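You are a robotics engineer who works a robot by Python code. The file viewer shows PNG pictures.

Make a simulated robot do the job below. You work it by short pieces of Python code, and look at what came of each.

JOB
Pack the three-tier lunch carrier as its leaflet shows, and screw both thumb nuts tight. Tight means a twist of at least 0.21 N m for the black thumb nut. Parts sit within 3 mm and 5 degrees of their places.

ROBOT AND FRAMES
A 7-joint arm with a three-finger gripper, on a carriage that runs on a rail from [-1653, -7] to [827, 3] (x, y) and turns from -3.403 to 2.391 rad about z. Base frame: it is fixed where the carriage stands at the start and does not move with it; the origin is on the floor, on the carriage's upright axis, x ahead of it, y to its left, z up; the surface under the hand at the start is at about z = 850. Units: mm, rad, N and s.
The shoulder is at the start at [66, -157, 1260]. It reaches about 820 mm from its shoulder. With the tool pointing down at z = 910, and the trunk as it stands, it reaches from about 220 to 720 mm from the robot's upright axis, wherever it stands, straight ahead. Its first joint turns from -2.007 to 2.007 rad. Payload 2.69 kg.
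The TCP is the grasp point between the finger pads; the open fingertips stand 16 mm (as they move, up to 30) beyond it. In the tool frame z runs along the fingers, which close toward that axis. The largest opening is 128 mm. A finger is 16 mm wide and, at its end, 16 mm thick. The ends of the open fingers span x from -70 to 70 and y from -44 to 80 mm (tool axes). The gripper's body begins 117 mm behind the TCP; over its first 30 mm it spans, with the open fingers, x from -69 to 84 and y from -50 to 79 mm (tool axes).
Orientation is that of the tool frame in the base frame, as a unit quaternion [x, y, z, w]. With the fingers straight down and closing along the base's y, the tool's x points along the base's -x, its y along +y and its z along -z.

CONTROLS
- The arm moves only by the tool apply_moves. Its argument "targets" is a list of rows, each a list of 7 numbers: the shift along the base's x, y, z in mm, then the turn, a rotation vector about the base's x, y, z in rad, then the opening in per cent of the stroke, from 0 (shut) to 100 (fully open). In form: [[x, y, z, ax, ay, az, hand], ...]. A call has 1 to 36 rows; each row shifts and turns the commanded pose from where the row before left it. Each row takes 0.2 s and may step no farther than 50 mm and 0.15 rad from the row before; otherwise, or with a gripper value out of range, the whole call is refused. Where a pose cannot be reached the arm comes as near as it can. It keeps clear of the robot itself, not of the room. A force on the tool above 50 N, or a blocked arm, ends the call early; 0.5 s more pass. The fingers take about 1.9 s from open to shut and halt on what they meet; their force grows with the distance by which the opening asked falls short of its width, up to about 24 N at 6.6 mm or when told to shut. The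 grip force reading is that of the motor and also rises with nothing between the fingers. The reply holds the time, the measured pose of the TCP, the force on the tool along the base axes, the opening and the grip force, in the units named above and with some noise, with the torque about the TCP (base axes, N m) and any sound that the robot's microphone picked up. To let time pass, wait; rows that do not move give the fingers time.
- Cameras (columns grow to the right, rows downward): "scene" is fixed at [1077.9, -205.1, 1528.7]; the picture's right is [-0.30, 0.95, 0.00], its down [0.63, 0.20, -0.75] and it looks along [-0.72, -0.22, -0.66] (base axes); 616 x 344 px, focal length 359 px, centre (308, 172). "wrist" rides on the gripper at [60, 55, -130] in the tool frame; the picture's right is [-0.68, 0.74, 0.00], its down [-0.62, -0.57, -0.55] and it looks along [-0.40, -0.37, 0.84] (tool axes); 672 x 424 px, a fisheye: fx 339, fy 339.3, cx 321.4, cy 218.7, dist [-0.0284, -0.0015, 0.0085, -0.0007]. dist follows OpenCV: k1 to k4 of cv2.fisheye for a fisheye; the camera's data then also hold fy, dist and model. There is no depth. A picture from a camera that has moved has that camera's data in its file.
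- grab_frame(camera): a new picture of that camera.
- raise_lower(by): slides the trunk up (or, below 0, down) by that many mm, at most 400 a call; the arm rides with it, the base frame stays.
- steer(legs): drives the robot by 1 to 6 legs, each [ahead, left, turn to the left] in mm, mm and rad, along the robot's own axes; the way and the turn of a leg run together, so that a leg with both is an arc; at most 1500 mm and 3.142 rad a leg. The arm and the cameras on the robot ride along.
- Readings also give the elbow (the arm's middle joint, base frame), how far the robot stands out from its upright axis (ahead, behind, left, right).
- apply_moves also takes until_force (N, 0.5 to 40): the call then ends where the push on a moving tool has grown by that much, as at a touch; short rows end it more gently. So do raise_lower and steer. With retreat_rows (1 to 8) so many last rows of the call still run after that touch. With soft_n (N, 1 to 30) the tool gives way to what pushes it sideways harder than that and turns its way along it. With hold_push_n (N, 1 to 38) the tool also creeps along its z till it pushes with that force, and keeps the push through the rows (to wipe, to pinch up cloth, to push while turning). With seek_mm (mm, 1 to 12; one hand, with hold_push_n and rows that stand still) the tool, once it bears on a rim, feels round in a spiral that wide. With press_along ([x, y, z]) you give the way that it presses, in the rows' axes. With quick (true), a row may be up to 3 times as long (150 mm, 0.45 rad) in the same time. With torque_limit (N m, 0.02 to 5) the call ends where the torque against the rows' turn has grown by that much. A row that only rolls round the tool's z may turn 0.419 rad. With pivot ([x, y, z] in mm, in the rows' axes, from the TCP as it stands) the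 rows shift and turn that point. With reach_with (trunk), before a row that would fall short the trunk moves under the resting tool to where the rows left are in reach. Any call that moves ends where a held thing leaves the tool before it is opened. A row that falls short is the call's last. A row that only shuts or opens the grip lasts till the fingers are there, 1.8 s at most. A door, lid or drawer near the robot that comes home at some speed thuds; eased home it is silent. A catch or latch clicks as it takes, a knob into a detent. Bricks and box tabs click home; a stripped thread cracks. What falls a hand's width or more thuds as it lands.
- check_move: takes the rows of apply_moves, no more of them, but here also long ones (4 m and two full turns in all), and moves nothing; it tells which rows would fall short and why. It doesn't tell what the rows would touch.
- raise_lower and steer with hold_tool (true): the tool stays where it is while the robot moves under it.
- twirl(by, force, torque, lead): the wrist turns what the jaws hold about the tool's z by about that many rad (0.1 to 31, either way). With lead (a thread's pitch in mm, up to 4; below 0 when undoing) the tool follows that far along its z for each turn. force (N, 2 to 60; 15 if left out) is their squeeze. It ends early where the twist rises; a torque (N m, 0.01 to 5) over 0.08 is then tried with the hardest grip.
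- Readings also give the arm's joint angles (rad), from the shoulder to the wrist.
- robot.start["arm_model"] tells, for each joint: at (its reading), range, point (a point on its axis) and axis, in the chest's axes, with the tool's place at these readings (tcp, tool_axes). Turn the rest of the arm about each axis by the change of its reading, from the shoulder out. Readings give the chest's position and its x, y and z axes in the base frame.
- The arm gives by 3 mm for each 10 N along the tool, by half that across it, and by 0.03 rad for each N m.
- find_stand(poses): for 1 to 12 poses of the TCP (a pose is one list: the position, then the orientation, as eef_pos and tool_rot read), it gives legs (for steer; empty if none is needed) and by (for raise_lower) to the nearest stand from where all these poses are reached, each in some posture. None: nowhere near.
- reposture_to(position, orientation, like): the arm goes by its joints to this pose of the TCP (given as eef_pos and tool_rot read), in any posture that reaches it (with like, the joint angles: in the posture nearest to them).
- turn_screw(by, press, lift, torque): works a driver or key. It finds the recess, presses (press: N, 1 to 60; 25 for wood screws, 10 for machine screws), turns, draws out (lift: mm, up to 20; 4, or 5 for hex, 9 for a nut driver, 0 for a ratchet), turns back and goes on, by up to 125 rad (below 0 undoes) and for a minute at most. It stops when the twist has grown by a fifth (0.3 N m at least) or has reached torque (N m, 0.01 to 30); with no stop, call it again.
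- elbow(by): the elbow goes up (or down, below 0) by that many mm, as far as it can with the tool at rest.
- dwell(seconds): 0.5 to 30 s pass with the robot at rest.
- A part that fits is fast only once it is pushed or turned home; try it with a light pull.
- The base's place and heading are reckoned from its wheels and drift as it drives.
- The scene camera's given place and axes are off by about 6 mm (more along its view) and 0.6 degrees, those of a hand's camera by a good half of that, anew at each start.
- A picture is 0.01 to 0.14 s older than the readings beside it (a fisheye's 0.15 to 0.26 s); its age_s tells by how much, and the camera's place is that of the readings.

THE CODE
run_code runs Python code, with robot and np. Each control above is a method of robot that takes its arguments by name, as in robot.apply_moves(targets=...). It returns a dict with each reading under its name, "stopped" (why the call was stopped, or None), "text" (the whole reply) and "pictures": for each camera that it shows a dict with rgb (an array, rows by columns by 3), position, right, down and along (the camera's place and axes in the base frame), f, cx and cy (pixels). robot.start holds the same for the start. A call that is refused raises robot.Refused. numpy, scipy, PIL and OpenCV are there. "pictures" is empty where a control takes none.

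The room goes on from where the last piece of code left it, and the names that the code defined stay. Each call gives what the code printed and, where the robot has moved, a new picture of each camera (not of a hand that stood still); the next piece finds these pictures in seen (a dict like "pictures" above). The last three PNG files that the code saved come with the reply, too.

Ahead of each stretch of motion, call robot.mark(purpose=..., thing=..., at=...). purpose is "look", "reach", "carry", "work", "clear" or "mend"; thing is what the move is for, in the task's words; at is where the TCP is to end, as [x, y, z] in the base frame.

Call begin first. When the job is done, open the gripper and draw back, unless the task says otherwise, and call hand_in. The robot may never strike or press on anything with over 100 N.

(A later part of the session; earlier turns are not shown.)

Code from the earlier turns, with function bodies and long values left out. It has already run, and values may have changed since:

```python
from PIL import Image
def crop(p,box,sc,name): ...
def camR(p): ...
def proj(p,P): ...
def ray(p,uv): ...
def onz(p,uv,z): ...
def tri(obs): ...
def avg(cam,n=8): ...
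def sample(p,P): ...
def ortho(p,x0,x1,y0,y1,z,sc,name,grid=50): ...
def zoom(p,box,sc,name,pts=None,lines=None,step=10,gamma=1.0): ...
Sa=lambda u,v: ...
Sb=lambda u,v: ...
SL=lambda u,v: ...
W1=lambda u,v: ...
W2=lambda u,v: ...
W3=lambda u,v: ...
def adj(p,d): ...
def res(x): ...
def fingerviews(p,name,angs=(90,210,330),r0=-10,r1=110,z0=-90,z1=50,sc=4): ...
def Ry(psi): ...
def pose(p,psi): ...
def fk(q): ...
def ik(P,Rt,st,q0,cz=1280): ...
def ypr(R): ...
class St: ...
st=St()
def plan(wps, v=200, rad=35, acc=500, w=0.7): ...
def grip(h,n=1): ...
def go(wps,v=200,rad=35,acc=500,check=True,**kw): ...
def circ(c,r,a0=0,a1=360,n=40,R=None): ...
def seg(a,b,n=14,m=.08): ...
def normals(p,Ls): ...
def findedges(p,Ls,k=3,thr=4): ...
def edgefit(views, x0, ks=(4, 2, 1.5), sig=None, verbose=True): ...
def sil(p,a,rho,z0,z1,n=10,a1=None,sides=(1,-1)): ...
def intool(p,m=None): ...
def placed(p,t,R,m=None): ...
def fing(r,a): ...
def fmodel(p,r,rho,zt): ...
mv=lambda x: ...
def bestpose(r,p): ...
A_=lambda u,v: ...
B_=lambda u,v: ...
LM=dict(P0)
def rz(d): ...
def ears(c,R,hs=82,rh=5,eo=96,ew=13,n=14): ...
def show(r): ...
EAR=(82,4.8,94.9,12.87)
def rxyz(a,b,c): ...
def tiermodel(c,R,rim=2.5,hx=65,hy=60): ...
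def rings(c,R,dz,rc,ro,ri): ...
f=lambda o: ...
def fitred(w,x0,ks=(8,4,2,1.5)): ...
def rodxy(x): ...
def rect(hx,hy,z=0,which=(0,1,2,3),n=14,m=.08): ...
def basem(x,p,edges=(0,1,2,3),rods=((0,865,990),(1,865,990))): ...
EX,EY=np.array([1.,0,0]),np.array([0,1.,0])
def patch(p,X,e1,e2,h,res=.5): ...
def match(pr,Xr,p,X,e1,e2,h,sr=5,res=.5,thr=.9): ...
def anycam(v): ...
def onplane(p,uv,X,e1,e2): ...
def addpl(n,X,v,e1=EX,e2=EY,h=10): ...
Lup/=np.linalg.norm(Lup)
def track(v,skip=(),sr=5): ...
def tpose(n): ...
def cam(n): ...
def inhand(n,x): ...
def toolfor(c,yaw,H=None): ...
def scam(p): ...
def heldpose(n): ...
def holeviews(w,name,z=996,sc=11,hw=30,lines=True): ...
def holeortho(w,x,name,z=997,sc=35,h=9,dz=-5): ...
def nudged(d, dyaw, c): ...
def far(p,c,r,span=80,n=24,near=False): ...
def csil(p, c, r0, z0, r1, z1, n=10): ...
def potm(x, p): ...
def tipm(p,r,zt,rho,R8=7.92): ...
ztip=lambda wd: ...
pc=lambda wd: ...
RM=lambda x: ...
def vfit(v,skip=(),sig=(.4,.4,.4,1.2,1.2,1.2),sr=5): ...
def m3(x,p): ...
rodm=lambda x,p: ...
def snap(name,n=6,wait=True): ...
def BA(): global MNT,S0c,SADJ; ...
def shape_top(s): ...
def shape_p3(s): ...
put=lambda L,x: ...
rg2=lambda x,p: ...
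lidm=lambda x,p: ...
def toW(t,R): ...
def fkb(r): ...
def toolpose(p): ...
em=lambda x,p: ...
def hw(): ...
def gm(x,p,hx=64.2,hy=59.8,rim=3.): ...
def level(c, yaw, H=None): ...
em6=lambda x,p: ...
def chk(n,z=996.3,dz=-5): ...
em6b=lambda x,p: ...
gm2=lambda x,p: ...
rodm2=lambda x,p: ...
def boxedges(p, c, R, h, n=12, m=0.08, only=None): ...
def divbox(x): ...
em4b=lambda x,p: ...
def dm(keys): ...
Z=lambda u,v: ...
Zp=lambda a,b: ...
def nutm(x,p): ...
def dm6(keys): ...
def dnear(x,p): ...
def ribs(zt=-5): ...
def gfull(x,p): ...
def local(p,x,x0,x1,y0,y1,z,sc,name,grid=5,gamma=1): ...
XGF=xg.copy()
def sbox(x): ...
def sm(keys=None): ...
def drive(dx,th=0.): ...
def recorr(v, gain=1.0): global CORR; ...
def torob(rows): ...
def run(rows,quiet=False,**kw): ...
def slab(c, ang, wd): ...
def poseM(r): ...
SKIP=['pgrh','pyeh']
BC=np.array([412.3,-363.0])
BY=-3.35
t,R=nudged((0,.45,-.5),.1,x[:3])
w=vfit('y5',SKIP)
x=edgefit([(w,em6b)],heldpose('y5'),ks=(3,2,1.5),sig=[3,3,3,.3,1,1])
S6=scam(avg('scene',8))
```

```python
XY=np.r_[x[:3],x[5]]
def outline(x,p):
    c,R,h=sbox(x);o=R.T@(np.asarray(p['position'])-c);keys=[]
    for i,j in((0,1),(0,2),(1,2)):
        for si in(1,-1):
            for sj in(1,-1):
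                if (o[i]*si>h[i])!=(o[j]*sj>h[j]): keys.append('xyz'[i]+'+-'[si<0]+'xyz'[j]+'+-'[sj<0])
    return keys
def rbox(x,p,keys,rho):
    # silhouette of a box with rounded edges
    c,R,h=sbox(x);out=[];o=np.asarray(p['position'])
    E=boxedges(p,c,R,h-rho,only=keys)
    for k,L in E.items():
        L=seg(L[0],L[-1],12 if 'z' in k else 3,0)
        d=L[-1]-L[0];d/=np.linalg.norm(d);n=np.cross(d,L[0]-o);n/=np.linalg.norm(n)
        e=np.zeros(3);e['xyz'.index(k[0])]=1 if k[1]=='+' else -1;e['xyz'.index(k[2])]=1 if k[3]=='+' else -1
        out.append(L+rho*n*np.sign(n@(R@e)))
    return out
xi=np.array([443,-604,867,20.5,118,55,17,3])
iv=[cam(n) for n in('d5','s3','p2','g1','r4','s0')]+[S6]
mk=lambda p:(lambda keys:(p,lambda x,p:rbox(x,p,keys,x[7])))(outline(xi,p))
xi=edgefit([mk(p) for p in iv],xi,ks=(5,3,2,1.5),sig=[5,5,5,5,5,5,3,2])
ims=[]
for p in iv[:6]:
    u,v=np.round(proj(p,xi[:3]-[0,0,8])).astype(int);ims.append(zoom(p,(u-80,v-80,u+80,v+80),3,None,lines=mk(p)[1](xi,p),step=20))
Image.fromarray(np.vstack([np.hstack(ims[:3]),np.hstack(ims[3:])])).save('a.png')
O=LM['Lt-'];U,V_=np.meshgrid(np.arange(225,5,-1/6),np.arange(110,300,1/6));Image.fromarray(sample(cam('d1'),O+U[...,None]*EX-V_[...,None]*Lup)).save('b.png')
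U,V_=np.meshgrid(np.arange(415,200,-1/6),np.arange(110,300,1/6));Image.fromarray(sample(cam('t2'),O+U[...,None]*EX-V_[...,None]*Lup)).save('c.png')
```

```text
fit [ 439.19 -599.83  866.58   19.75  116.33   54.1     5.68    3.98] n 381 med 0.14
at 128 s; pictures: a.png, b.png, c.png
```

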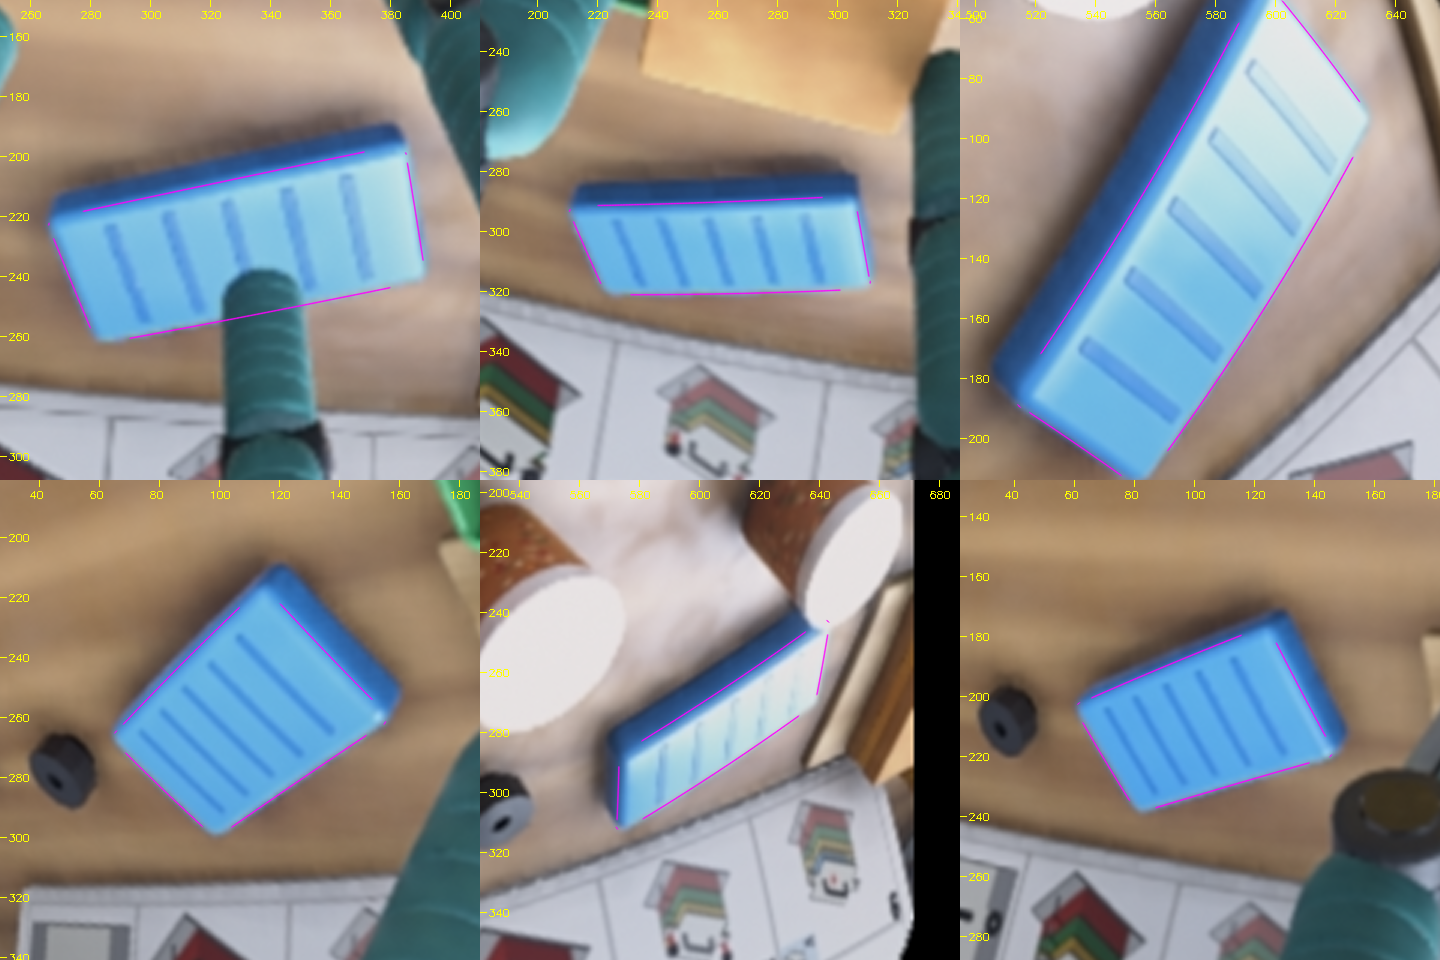

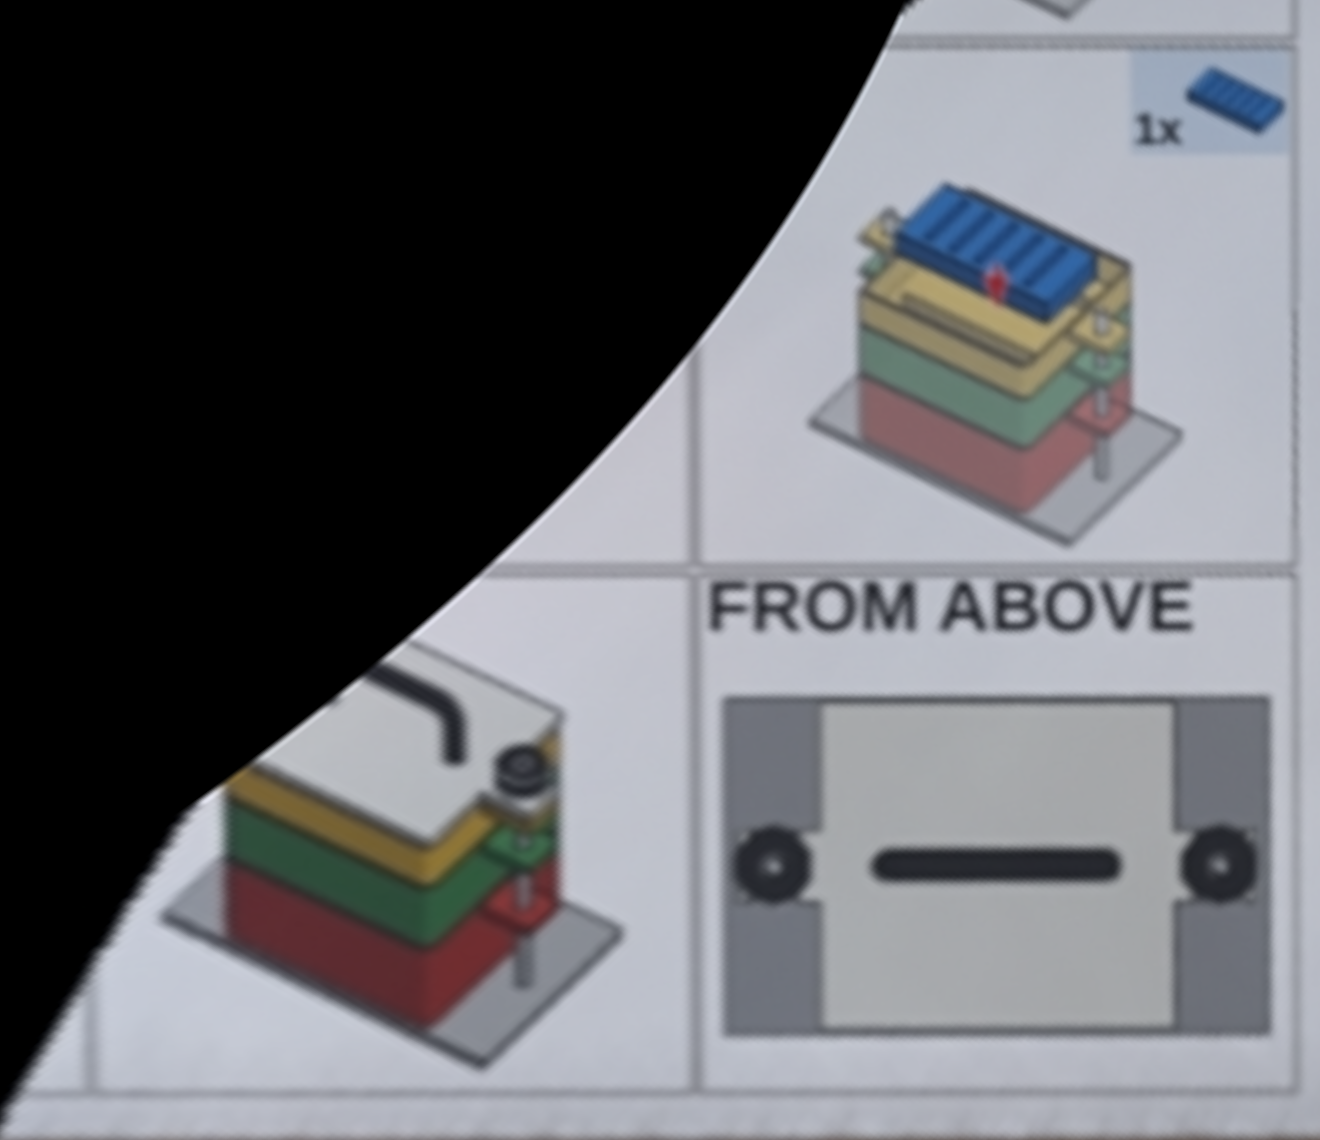

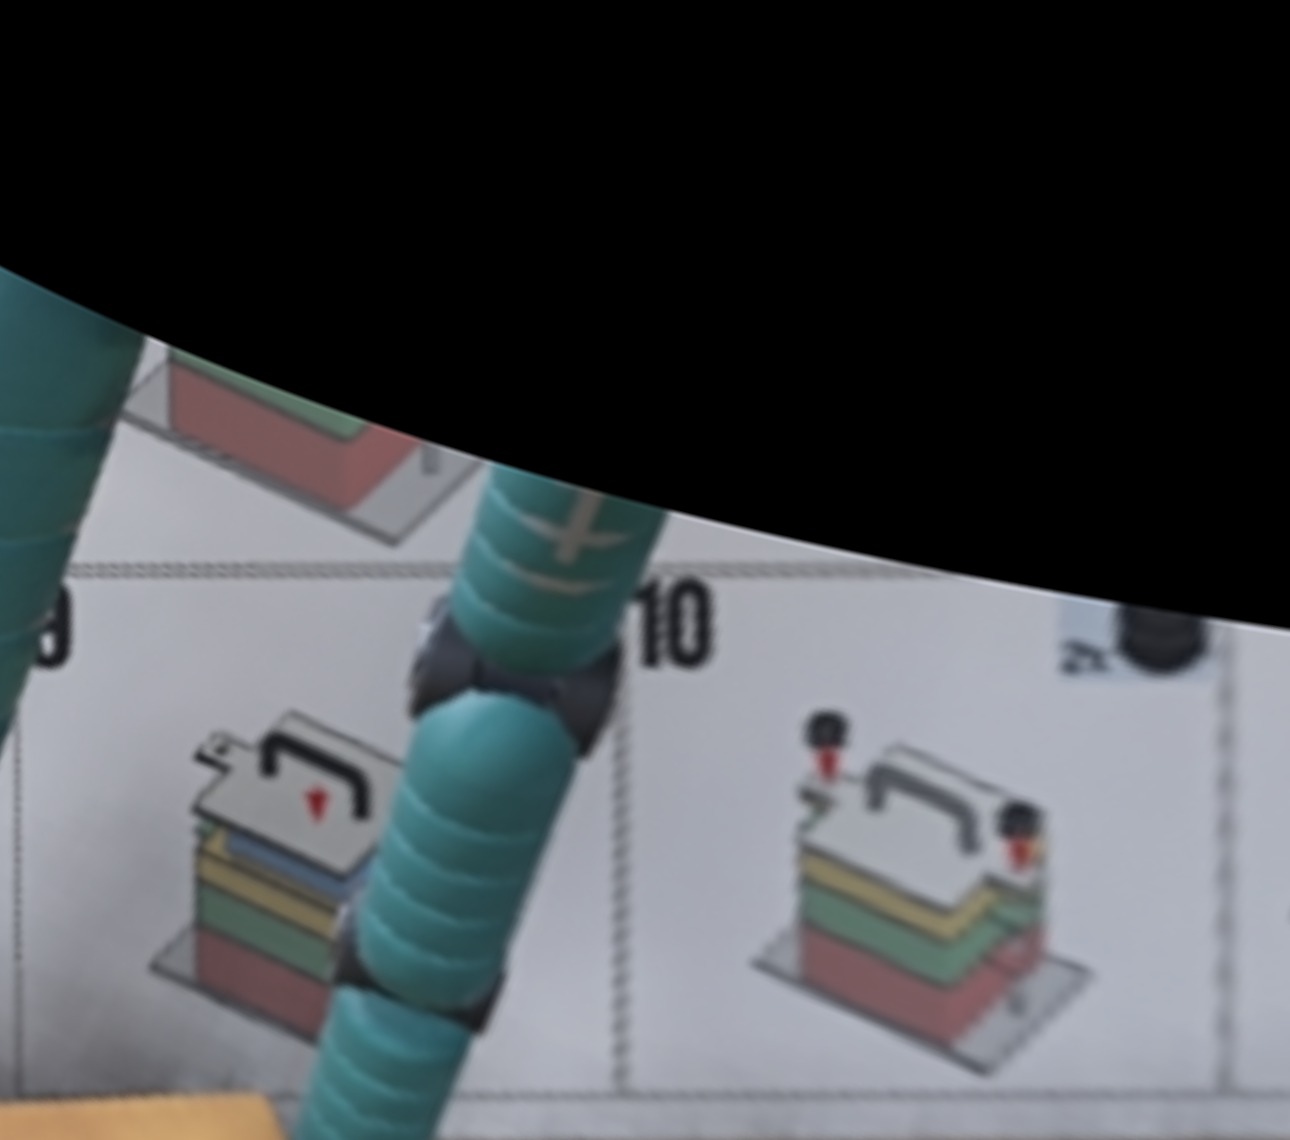

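```python
xi=np.array([439.8,-598.8,867,19.75,116,55,17,3])
xi=edgefit([mk(p) for p in iv],xi,ks=(2.5,2,1.5),sig=[5,5,5,5,5,5,.5,1])
assert 15<xi[6]<20
q,wd=slab(xi,xi[3]-90,xi[5]);print(q,wd)
robot.mark(purpose='clear',thing='yellow tier',at=[408.5,-417.7,1028])
grip(18)
robot.mark(purpose='reach',thing='ice pack',at=[q[0],q[1],886])
go([((408.5,-417.7,1030),None,20),((415,-470,1025),-57,45),((q[0]-3,q[1]+15,955),-42,pc(wd+16)),((q[0],q[1],918),xi[3]-60)],v=170,rad=22)
w=snap('i1');w=vfit('i1',SKIP,sig=(1,1,.7,1.2,1.2,2))
keys=outline(xi,w)
x=edgefit([(w,lambda x,p:rbox(np.r_[x[:6],xi[6]],p,keys,xi[7]))],xi[:6],ks=(3,2,1.5),sig=[2,2,.1,1,1,1]);print(tpose('i1')[0],ypr(tpose('i1')[1]),slab(x,x[3]-90,x[5]))
zoom(w,(170,40,470,300),4.6,'a.png',lines=rbox(np.r_[x,xi[6]],w,keys,xi[7]))
```

```text
fit [ 439.19 -599.19  866.62   19.78  116.86   55.6    17.86    4.31] n 376 med 0.12
[ 435.15329719 -587.96390649] 79.46904334791459
t=128.4 pos [ 406.5 -416.9  995.6] fk [ 407.7 -416.4  995.4] cmd [ 408.5 -417.7  995.3] ypr [-63.06   0.06  -0.1 ] F [-0.1, -0.1, -0.7] M [0.03, 0.04, -0.03] w 22.8 ff 0.1 q [0.695, 1.293, 0.817, 1.761, -0.168, 0.651, -1.503] cz 1282.0
  STOP: None ['mean force: [-0.17, -0.01, -0.05]']
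t=130.6 pos [ 434.1 -586.8  917.2] fk [ 436.1 -586.7  918. ] cmd [ 435.2 -588.   918. ] ypr [-40.11   0.11   0.04] F [-0.3, 0.3, -0.9] M [0.0, 0.03, -0.02] w 95.0 ff 0.0 q [0.939, 0.695, 1.246, 1.127, -0.237, 0.894, -1.614] cz 1282.0
t=131.1 pos [ 433.8 -586.9  917.5] fk [ 436.1 -586.3  917.7] cmd [ 435.2 -588.   918. ] ypr [-40.11   0.15  -0.07] F [0.5, -0.8, 0.6] M [0.01, 0.0, 0.01] w 95.0 ff 0.1 q [0.935, 0.7, 1.244, 1.133, -0.236, 0.887, -1.614] cz 1282.0
  STOP: None ['mean force: [-0.05, -0.26, 0.14]']
i1 tool [ 435.2 -587.   917.5] [-40.17   0.16  -0.12]
i1 10 landmarks ['L0', 'L1', 'L3', 'L5', 'L8', 'L15', 'plidh+', 'pnut1', 'pnut2', 'Dbd1'] dv [ 0.09 -0.85 -0.   -0.44 -0.2  -0.88] rms 0.27
fit [ 439.06 -598.66  866.63   19.71  117.35   55.92] n 56 med 0.1
[ 435.25522981 -587.85372731  917.4699506 ] [-40.22   0.15  -0.14] (array([ 435.01890215, -587.37233496]), np.float64(79.8880467469008))
at 131 s; pictures: scene, wrist, a.png
```

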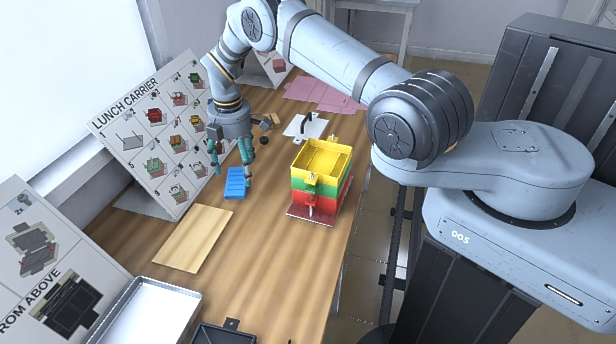

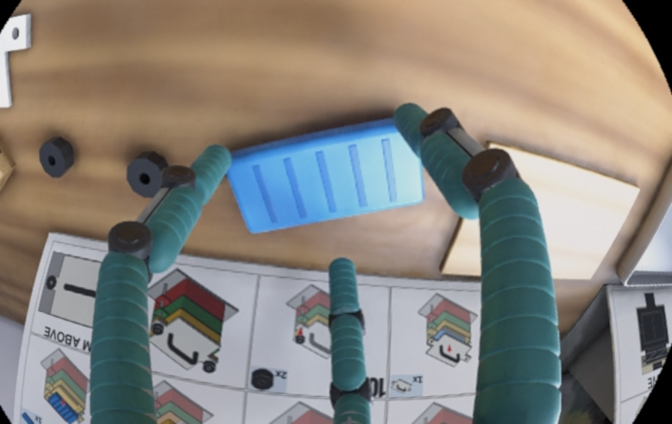

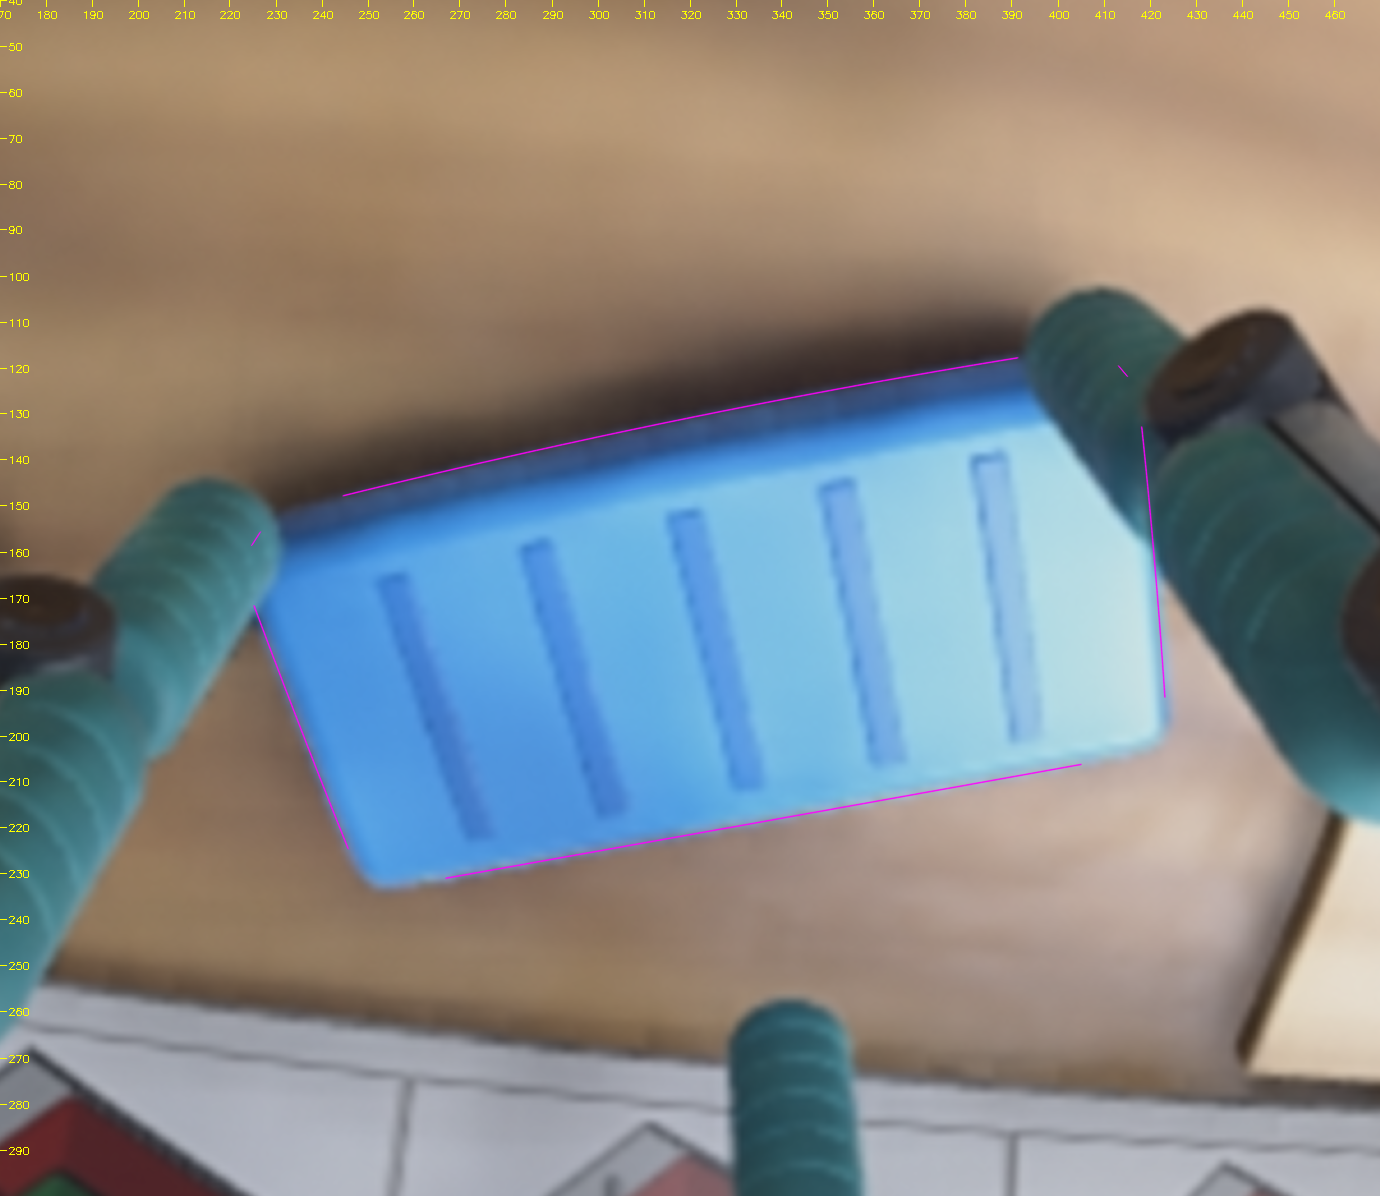

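```python
ID=np.array([117.2,55.8,xi[6]]);q,wd=slab(x,x[3]-90,55.8);e=st.p-tpose('i1')[0]
go([((q[0]+e[0],q[1]+e[1],885),x[3]-60)],v=70)
grip(pc(wd-6.2))
w=snap('i2');t,R=tpose('i2')
def icem(x,p):
    L=dict(zip(boxedges(p,*sbox(np.r_[x,ID]),only=['x+z+','x-z+','y+z-','y-z+']).keys(),rbox(np.r_[x,ID],p,['x+z+','x-z+','y+z-','y-z+'],xi[7])))
    return [L['x+z+'][7:],L['x-z+'][6:],L['y+z-'][2:-2],L['y-z+'][:4],L['y-z+'][-4:]]
x=edgefit([(w,icem)],x[:4],ks=(3,2,1.5),sig=[2,2,.1,1]);print(rz(x[3]).T@(x[:3]-t))
assert 10<st.r['finger_force']
HELD=inhand('i2',np.r_[x[:3],0,0,x[3]])
t,R=level(np.r_[XY[:2],1005],-3.6);print(t,ypr(R));t=t+[.5,0,0]
robot.mark(purpose='carry',thing='ice pack',at=[t[0],t[1],994])
go([((st.p[0],st.p[1],950),),((422,-500,1035),-56),((t[0],t[1]-40,1035),R),((t[0],t[1],1035),R),(t,R)],v=160,rad=35,acc=400)
w=snap('i3');w=vfit('i3',SKIP,sig=(1,1,.7,1.2,1.2,2))
x=edgefit([(w,icem)],heldpose('i3')[[0,1,2,5]],ks=(3,2,1.5),sig=[2,2,.1,1]);print(rz(XY[3]).T@(x[:3]-XY[:3]),x[3]-XY[3])
yribs=lambda x:put([seg((-50,s*29.5,-15),(50,s*29.5,-15),m=0) for s in(1,-1)]+[seg((-50,32.7,-15),(50,32.7,-15),m=0)],x)
zoom(w,(110,0,530,330),3.4,'a.png',lines=gfull(np.r_[XY,XGF[4:]],w)+icem(x,w)+yribs(XY))
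```

```text
t=132.2 pos [ 433.7 -587.7  884.4] fk [ 434.4 -586.6  884.3] cmd [ 434.9 -587.5  885. ] ypr [-40.21   0.15  -0.07] F [0.5, -0.5, -0.3] M [-0.01, 0.0, -0.02] w 95.0 ff 0.0 q [0.958, 0.674, 1.337, 1.077, -0.223, 0.843, -1.599] cz 1282.0
t=133.3 pos [ 433.8 -588.2  884.1] fk [ 434.8 -586.7  884.7] cmd [ 434.9 -587.5  885. ] ypr [-40.11   0.15  -0.07] F [0.5, -0.8, 0.2] M [0.02, 0.02, 0.02] w 78.8 ff 18.4 q [0.955, 0.677, 1.335, 1.08, -0.222, 0.84, -1.597] cz 1282.0
  STOP: None ['mean force: [-0.21, 0.21, 0.12]']
t=133.8 pos [ 433.8 -588.2  884.1] fk [ 434.8 -586.7  884.7] cmd [ 434.9 -587.5  885. ] ypr [-40.11   0.15  -0.07] F [-0.7, 0.0, -0.4] M [0.0, -0.05, -0.03] w 78.8 ff 18.5 q [0.955, 0.677, 1.335, 1.08, -0.222, 0.84, -1.597] cz 1282.0
  STOP: None ['mean force: [0.13, -0.38, 0.09]']
i2 tool [ 434.4 -587.4  884.6] [-40.15   0.15  -0.17]
fit [ 439.49 -598.09  866.7    19.77] n 27 med 0.17
[  1.12603516 -11.78771127 -17.86889619]
[ 411.37228235 -351.03963561 1022.88717445] [-63.52   0.    -0.  ]
t=136.8 pos [ 410.9 -351.7 1022.4] fk [ 410.3 -351.3 1023. ] cmd [ 411.9 -351.  1022.9] ypr [-63.57   0.29   0.18] F [0.5, -0.2, -1.0] M [0.06, -0.03, -0.03] w 78.8 ff 18.7 q [0.66, 1.468, 0.667, 1.957, -0.161, 0.6, -1.618] cz 1283.7
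t=137.3 pos [ 411.1 -351.5 1022.4] fk [ 410.8 -351.  1022.9] cmd [ 411.9 -351.  1022.9] ypr [-63.57   0.35   0.08] F [0.7, -0.7, -1.1] M [-0.01, 0.0, 0.02] w 78.8 ff 18.4 q [0.66, 1.468, 0.667, 1.958, -0.159, 0.599, -1.618] cz 1283.7
  STOP: None ['mean force: [-0.07, 0.22, -1.18]']
i3 tool [ 410.7 -351.2 1022.3] [-63.53   0.16   0.15]
i3 19 landmarks ['L3', 'L4', 'L8', 'L15', 'L16', 'P0', 'P1', 'P3', 'P5', 'P6', 'plidh-', 'plidh+', 'plid-+', 'plid+-', 'pnut1', 'pnut2', 'B-+', 'B++', 'Ktab'] dv [ 0.3  -0.42 -0.04 -1.09 -0.82  0.79] rms 0.24
fit [ 411.25 -363.37 1004.44   -3.78] n 27 med 0.13
[-0.52987234 -0.55980117 24.51168936] -0.07091049234751745
at 137 s; pictures: scene, wrist, a.png
```

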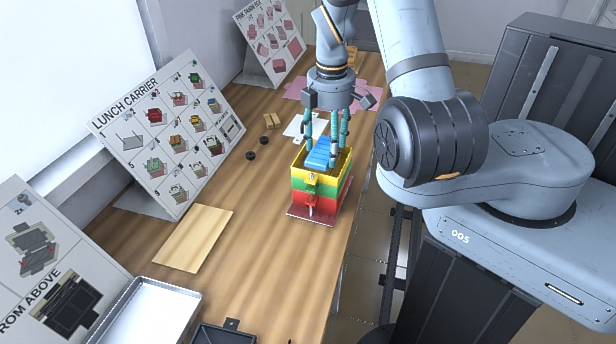

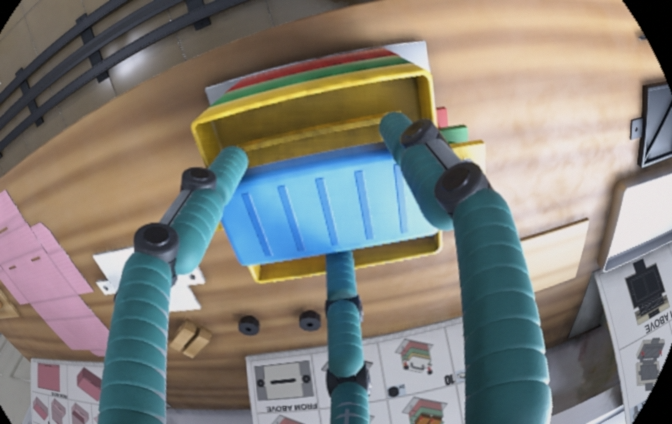

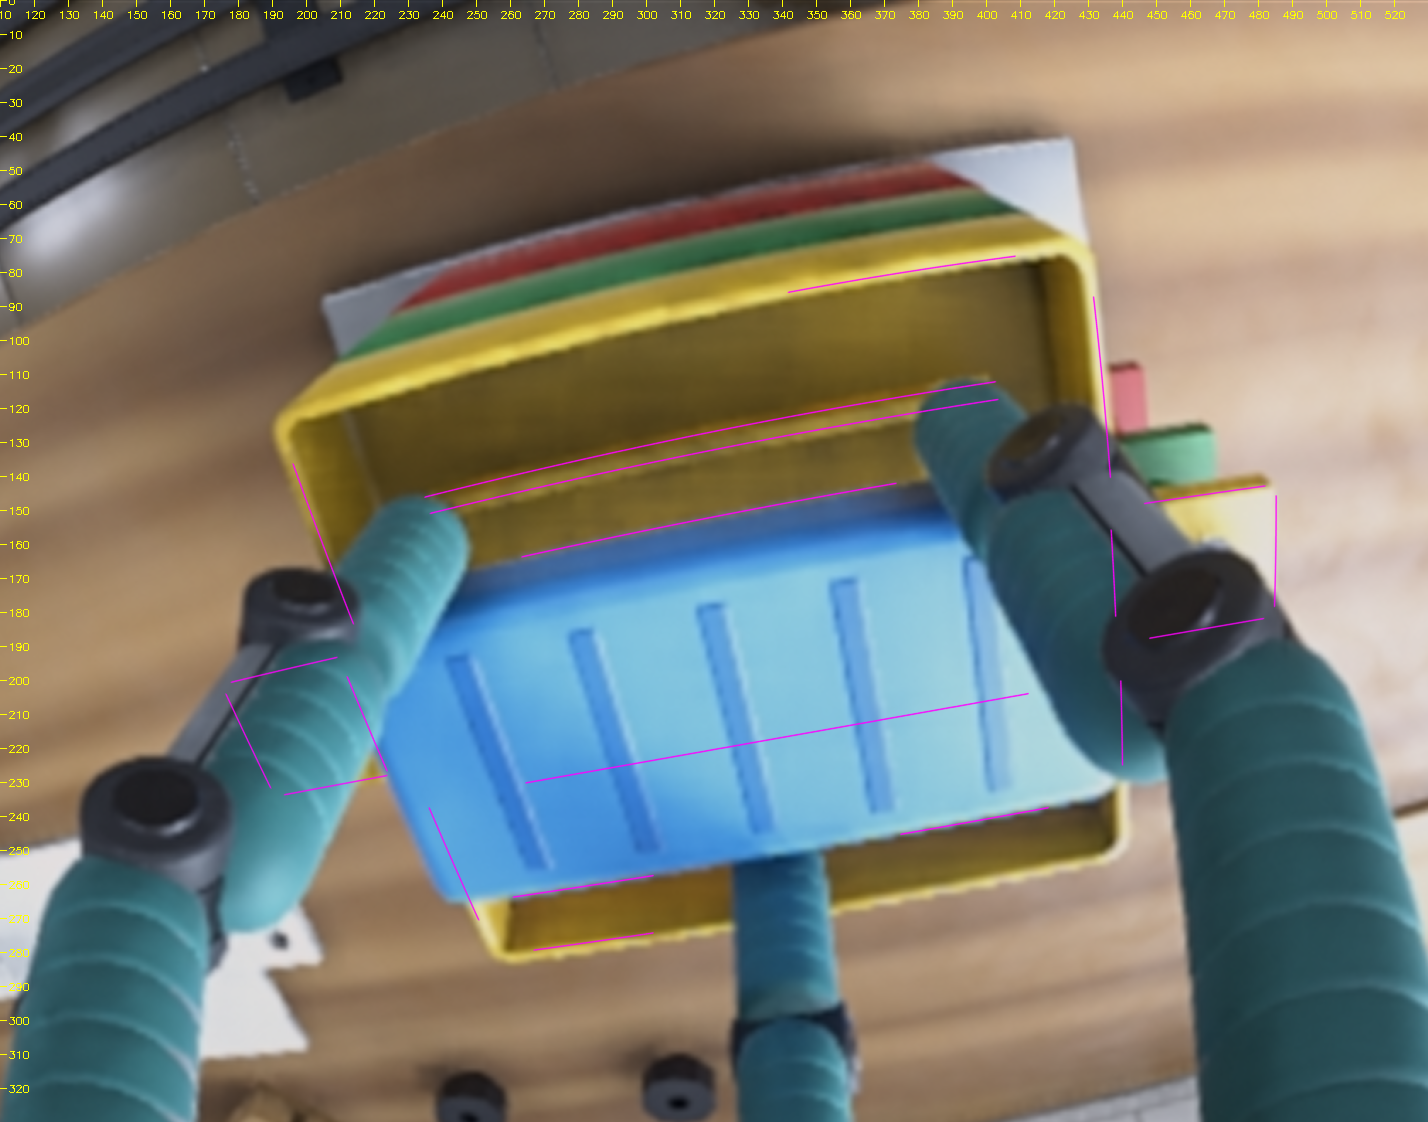

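```python
h=st.h
run([[.5,.4,-4,0,0,0,h]]+[[0,0,-5,0,0,0,h]]*3+[[0,0,-2.7,0,0,0,h]]*5,until_force=4)
w=snap('i4');w=vfit('i4',SKIP,sig=(1,1,.7,1.2,1.2,2))
yr=lambda x,p:put([seg((-55,56.7,3.5),(55,56.7,3.5)),seg((-64,38,3.5),(-64,53,3.5),8),seg((64,44,3.5),(64,53,3.5),8),seg((-64,-54,3.5),(-64,-30,3.5),8),seg((-58,-59,3.5),(-20,-59,3.5)),seg((18,-59,3.5),(55,-59,3.5))],x)
xy=edgefit([(w,yr)],XY,ks=(2.5,1.5),sig=[2,2,.3,1])
print(tpose('i4')[0])
local(w,xy,-72,72,-66,66,-4.5,9,'a.png',10)
```

```text
t=139.5 pos [ 411.6 -350.7  995.7] fk [ 411.9 -350.4  995.5] cmd [ 412.4 -350.6  995.6] ypr [-63.57   0.19   0.12] F [-1.0, -0.3, 0.8] M [0.05, -0.03, 0.02] w 78.8 ff 18.2 q [0.648, 1.48, 0.747, 1.953, -0.134, 0.513, -1.595] cz 1283.6
  STOP: stopped in row 9: the force on the tool changed by as much as was asked; the commanded pose now lies on the row's line, as far along as the tool got ["stopped in row 9: the force on the tool changed by as much as was asked; the commanded pose now lies on the row's line, as far along as the tool got"]
t=140.0 pos [ 411.6 -350.7  995.7] fk [ 411.4 -350.   995.5] cmd [ 412.4 -350.6  995.6] ypr [-63.57   0.19   0.12] F [0.1, 0.1, -0.1] M [0.06, -0.06, -0.03] w 78.8 ff 17.9 q [0.649, 1.48, 0.747, 1.953, -0.136, 0.513, -1.595] cz 1283.6
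  STOP: None ['mean force: [-0.47, 0.23, 0.32]']
i4 tool [ 411.7 -350.6  995.3] [-63.51   0.07   0.13]
i4 18 landmarks ['L3', 'L4', 'L15', 'L16', 'P0', 'P1', 'P3', 'P5', 'P6', 'plidh-', 'plidh+', 'plid-+', 'plid+-', 'pnut1', 'pnut2', 'B-+', 'B++', 'Ktab'] dv [ 0.34 -0.86 -0.53 -0.47 -1.24 -0.07] rms 0.24
fit [ 410.59 -363.43  977.62   -3.45] n 70 med 0.15
[ 412.0285091  -351.42826977  994.7988759 ]
at 140 s; pictures: scene, wrist, a.png
```

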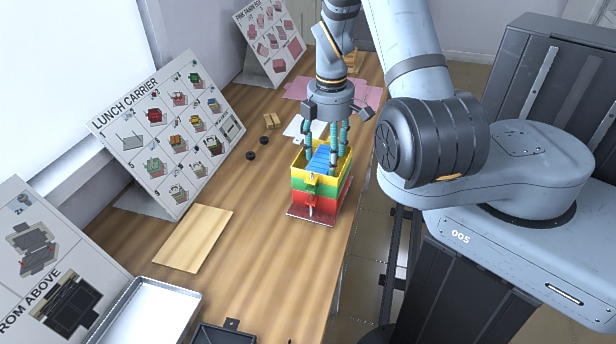

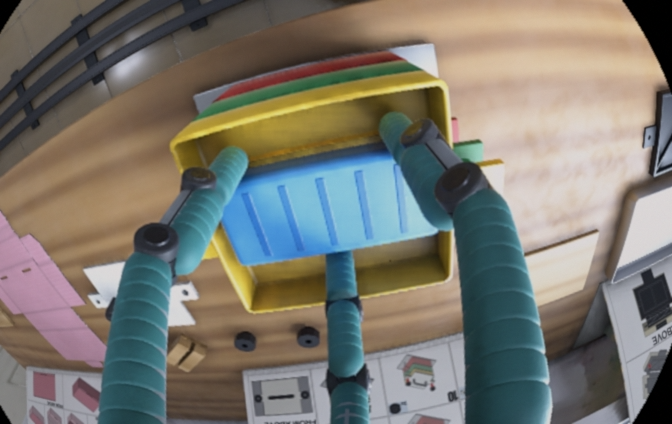

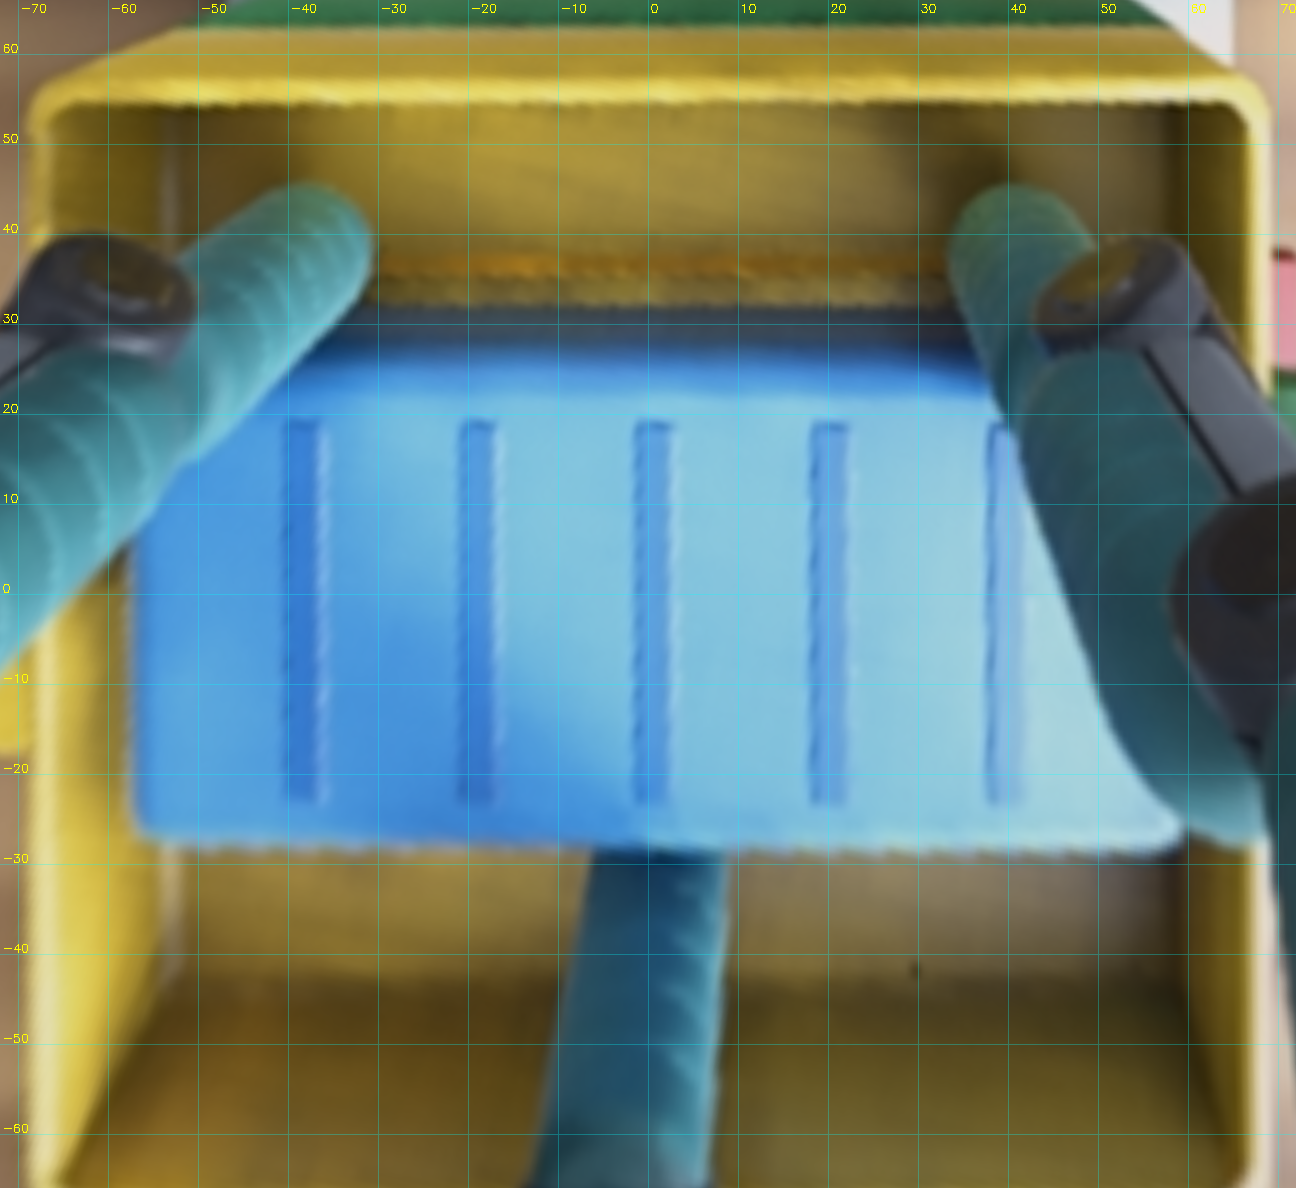

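```python
robot.mark(purpose='clear',thing='ice pack',at=[412,-356,1045])
grip(pc(86))
go([((412.4,-350.6,1020),),((412,-356,1045),-75,40)],v=130,rad=15)
w=snap('i5');w=vfit('i5',SKIP,sig=(1,1,.7,1.2,1.2,2))
local(w,XY,-100,100,-66,66,-4,7,'a.png',10)
def lidmodel(x,p,hx=64.5,hy=59.5):
    L=ears(np.zeros(3),np.eye(3),*EAR)+rect(hx,hy,0,(0,2))+[seg((s*hx,a*16,0),(s*hx,a*57,0),8) for s in(1,-1) for a in(1,-1)]
    return put(L,x)
def bar(x,p,zb,rb):
    A=x[:3]+rz(x[3])@[-26,0,zb];B=x[:3]+rz(x[3])@[26,0,zb];n=np.cross(B-A,A-p['position']);n/=np.linalg.norm(n);return [seg(A+s*rb*n,B+s*rb*n) for s in(1,-1)]
xl=edgefit([(cam(n),lambda x,p:lidmodel(x,p)+bar(x,p,x[4],x[5])) for n in('w0','y4','t3','p3')],[115.5,-495.5,855,-3.3,33,6],ks=(4,3,2,1.5))
p=cam('y4');zoom(p,(50,195,190,305),8,'b.png',lines=lidmodel(xl,p)+bar(xl,p,xl[4],xl[5]))
```

```text
t=140.6 pos [ 411.6 -350.6  995.6] fk [ 411.  -350.2  995.7] cmd [ 412.4 -350.6  995.6] ypr [-63.57   0.1    0.06] F [0.4, 0.2, 0.5] M [0.03, -0.02, 0.02] w 85.5 ff 0.0 q [0.649, 1.48, 0.747, 1.951, -0.136, 0.515, -1.595] cz 1283.6
  STOP: None ['mean force: [-0.05, 0.06, 0.02]']
t=141.9 pos [ 409.9 -356.6 1045.3] fk [ 410.9 -355.5 1045.2] cmd [ 412. -356. 1045.] ypr [-75.02   0.32  -0.04] F [0.4, 0.6, 0.0] M [0.0, 0.0, -0.03] w 51.6 ff 0.0 q [0.66, 1.456, 0.611, 1.941, -0.18, 0.679, -1.426] cz 1283.6
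t=142.4 pos [ 409.6 -356.8 1045.2] fk [ 410.7 -355.3 1044.8] cmd [ 412. -356. 1045.] ypr [-75.02   0.32  -0.04] F [0.5, -0.1, 0.6] M [-0.02, 0.0, 0.01] w 51.6 ff 0.0 q [0.661, 1.456, 0.613, 1.939, -0.18, 0.681, -1.428] cz 1283.6
  STOP: None ['mean force: [0.18, -0.18, 0.14]']
i5 tool [ 410.2 -356.1 1044.6] [-75.02   0.26   0.01]
i5 18 landmarks ['L0', 'L1', 'L2', 'L5', 'L7', 'L15', 'P0', 'P1', 'P5', 'P6', 'P7', 'plid-+', 'plid+-', 'pnut1', 'B-+', 'Ktab', 'Dbd1', 'Dbd2'] dv [ 0.86 -0.9  -0.41 -0.39 -0.3   0.09] rms 0.16
fit [ 115.46 -495.63  854.19   -3.08   34.49    5.55] n 885 med 0.28
at 142 s; pictures: scene, wrist, a.png, b.png
```

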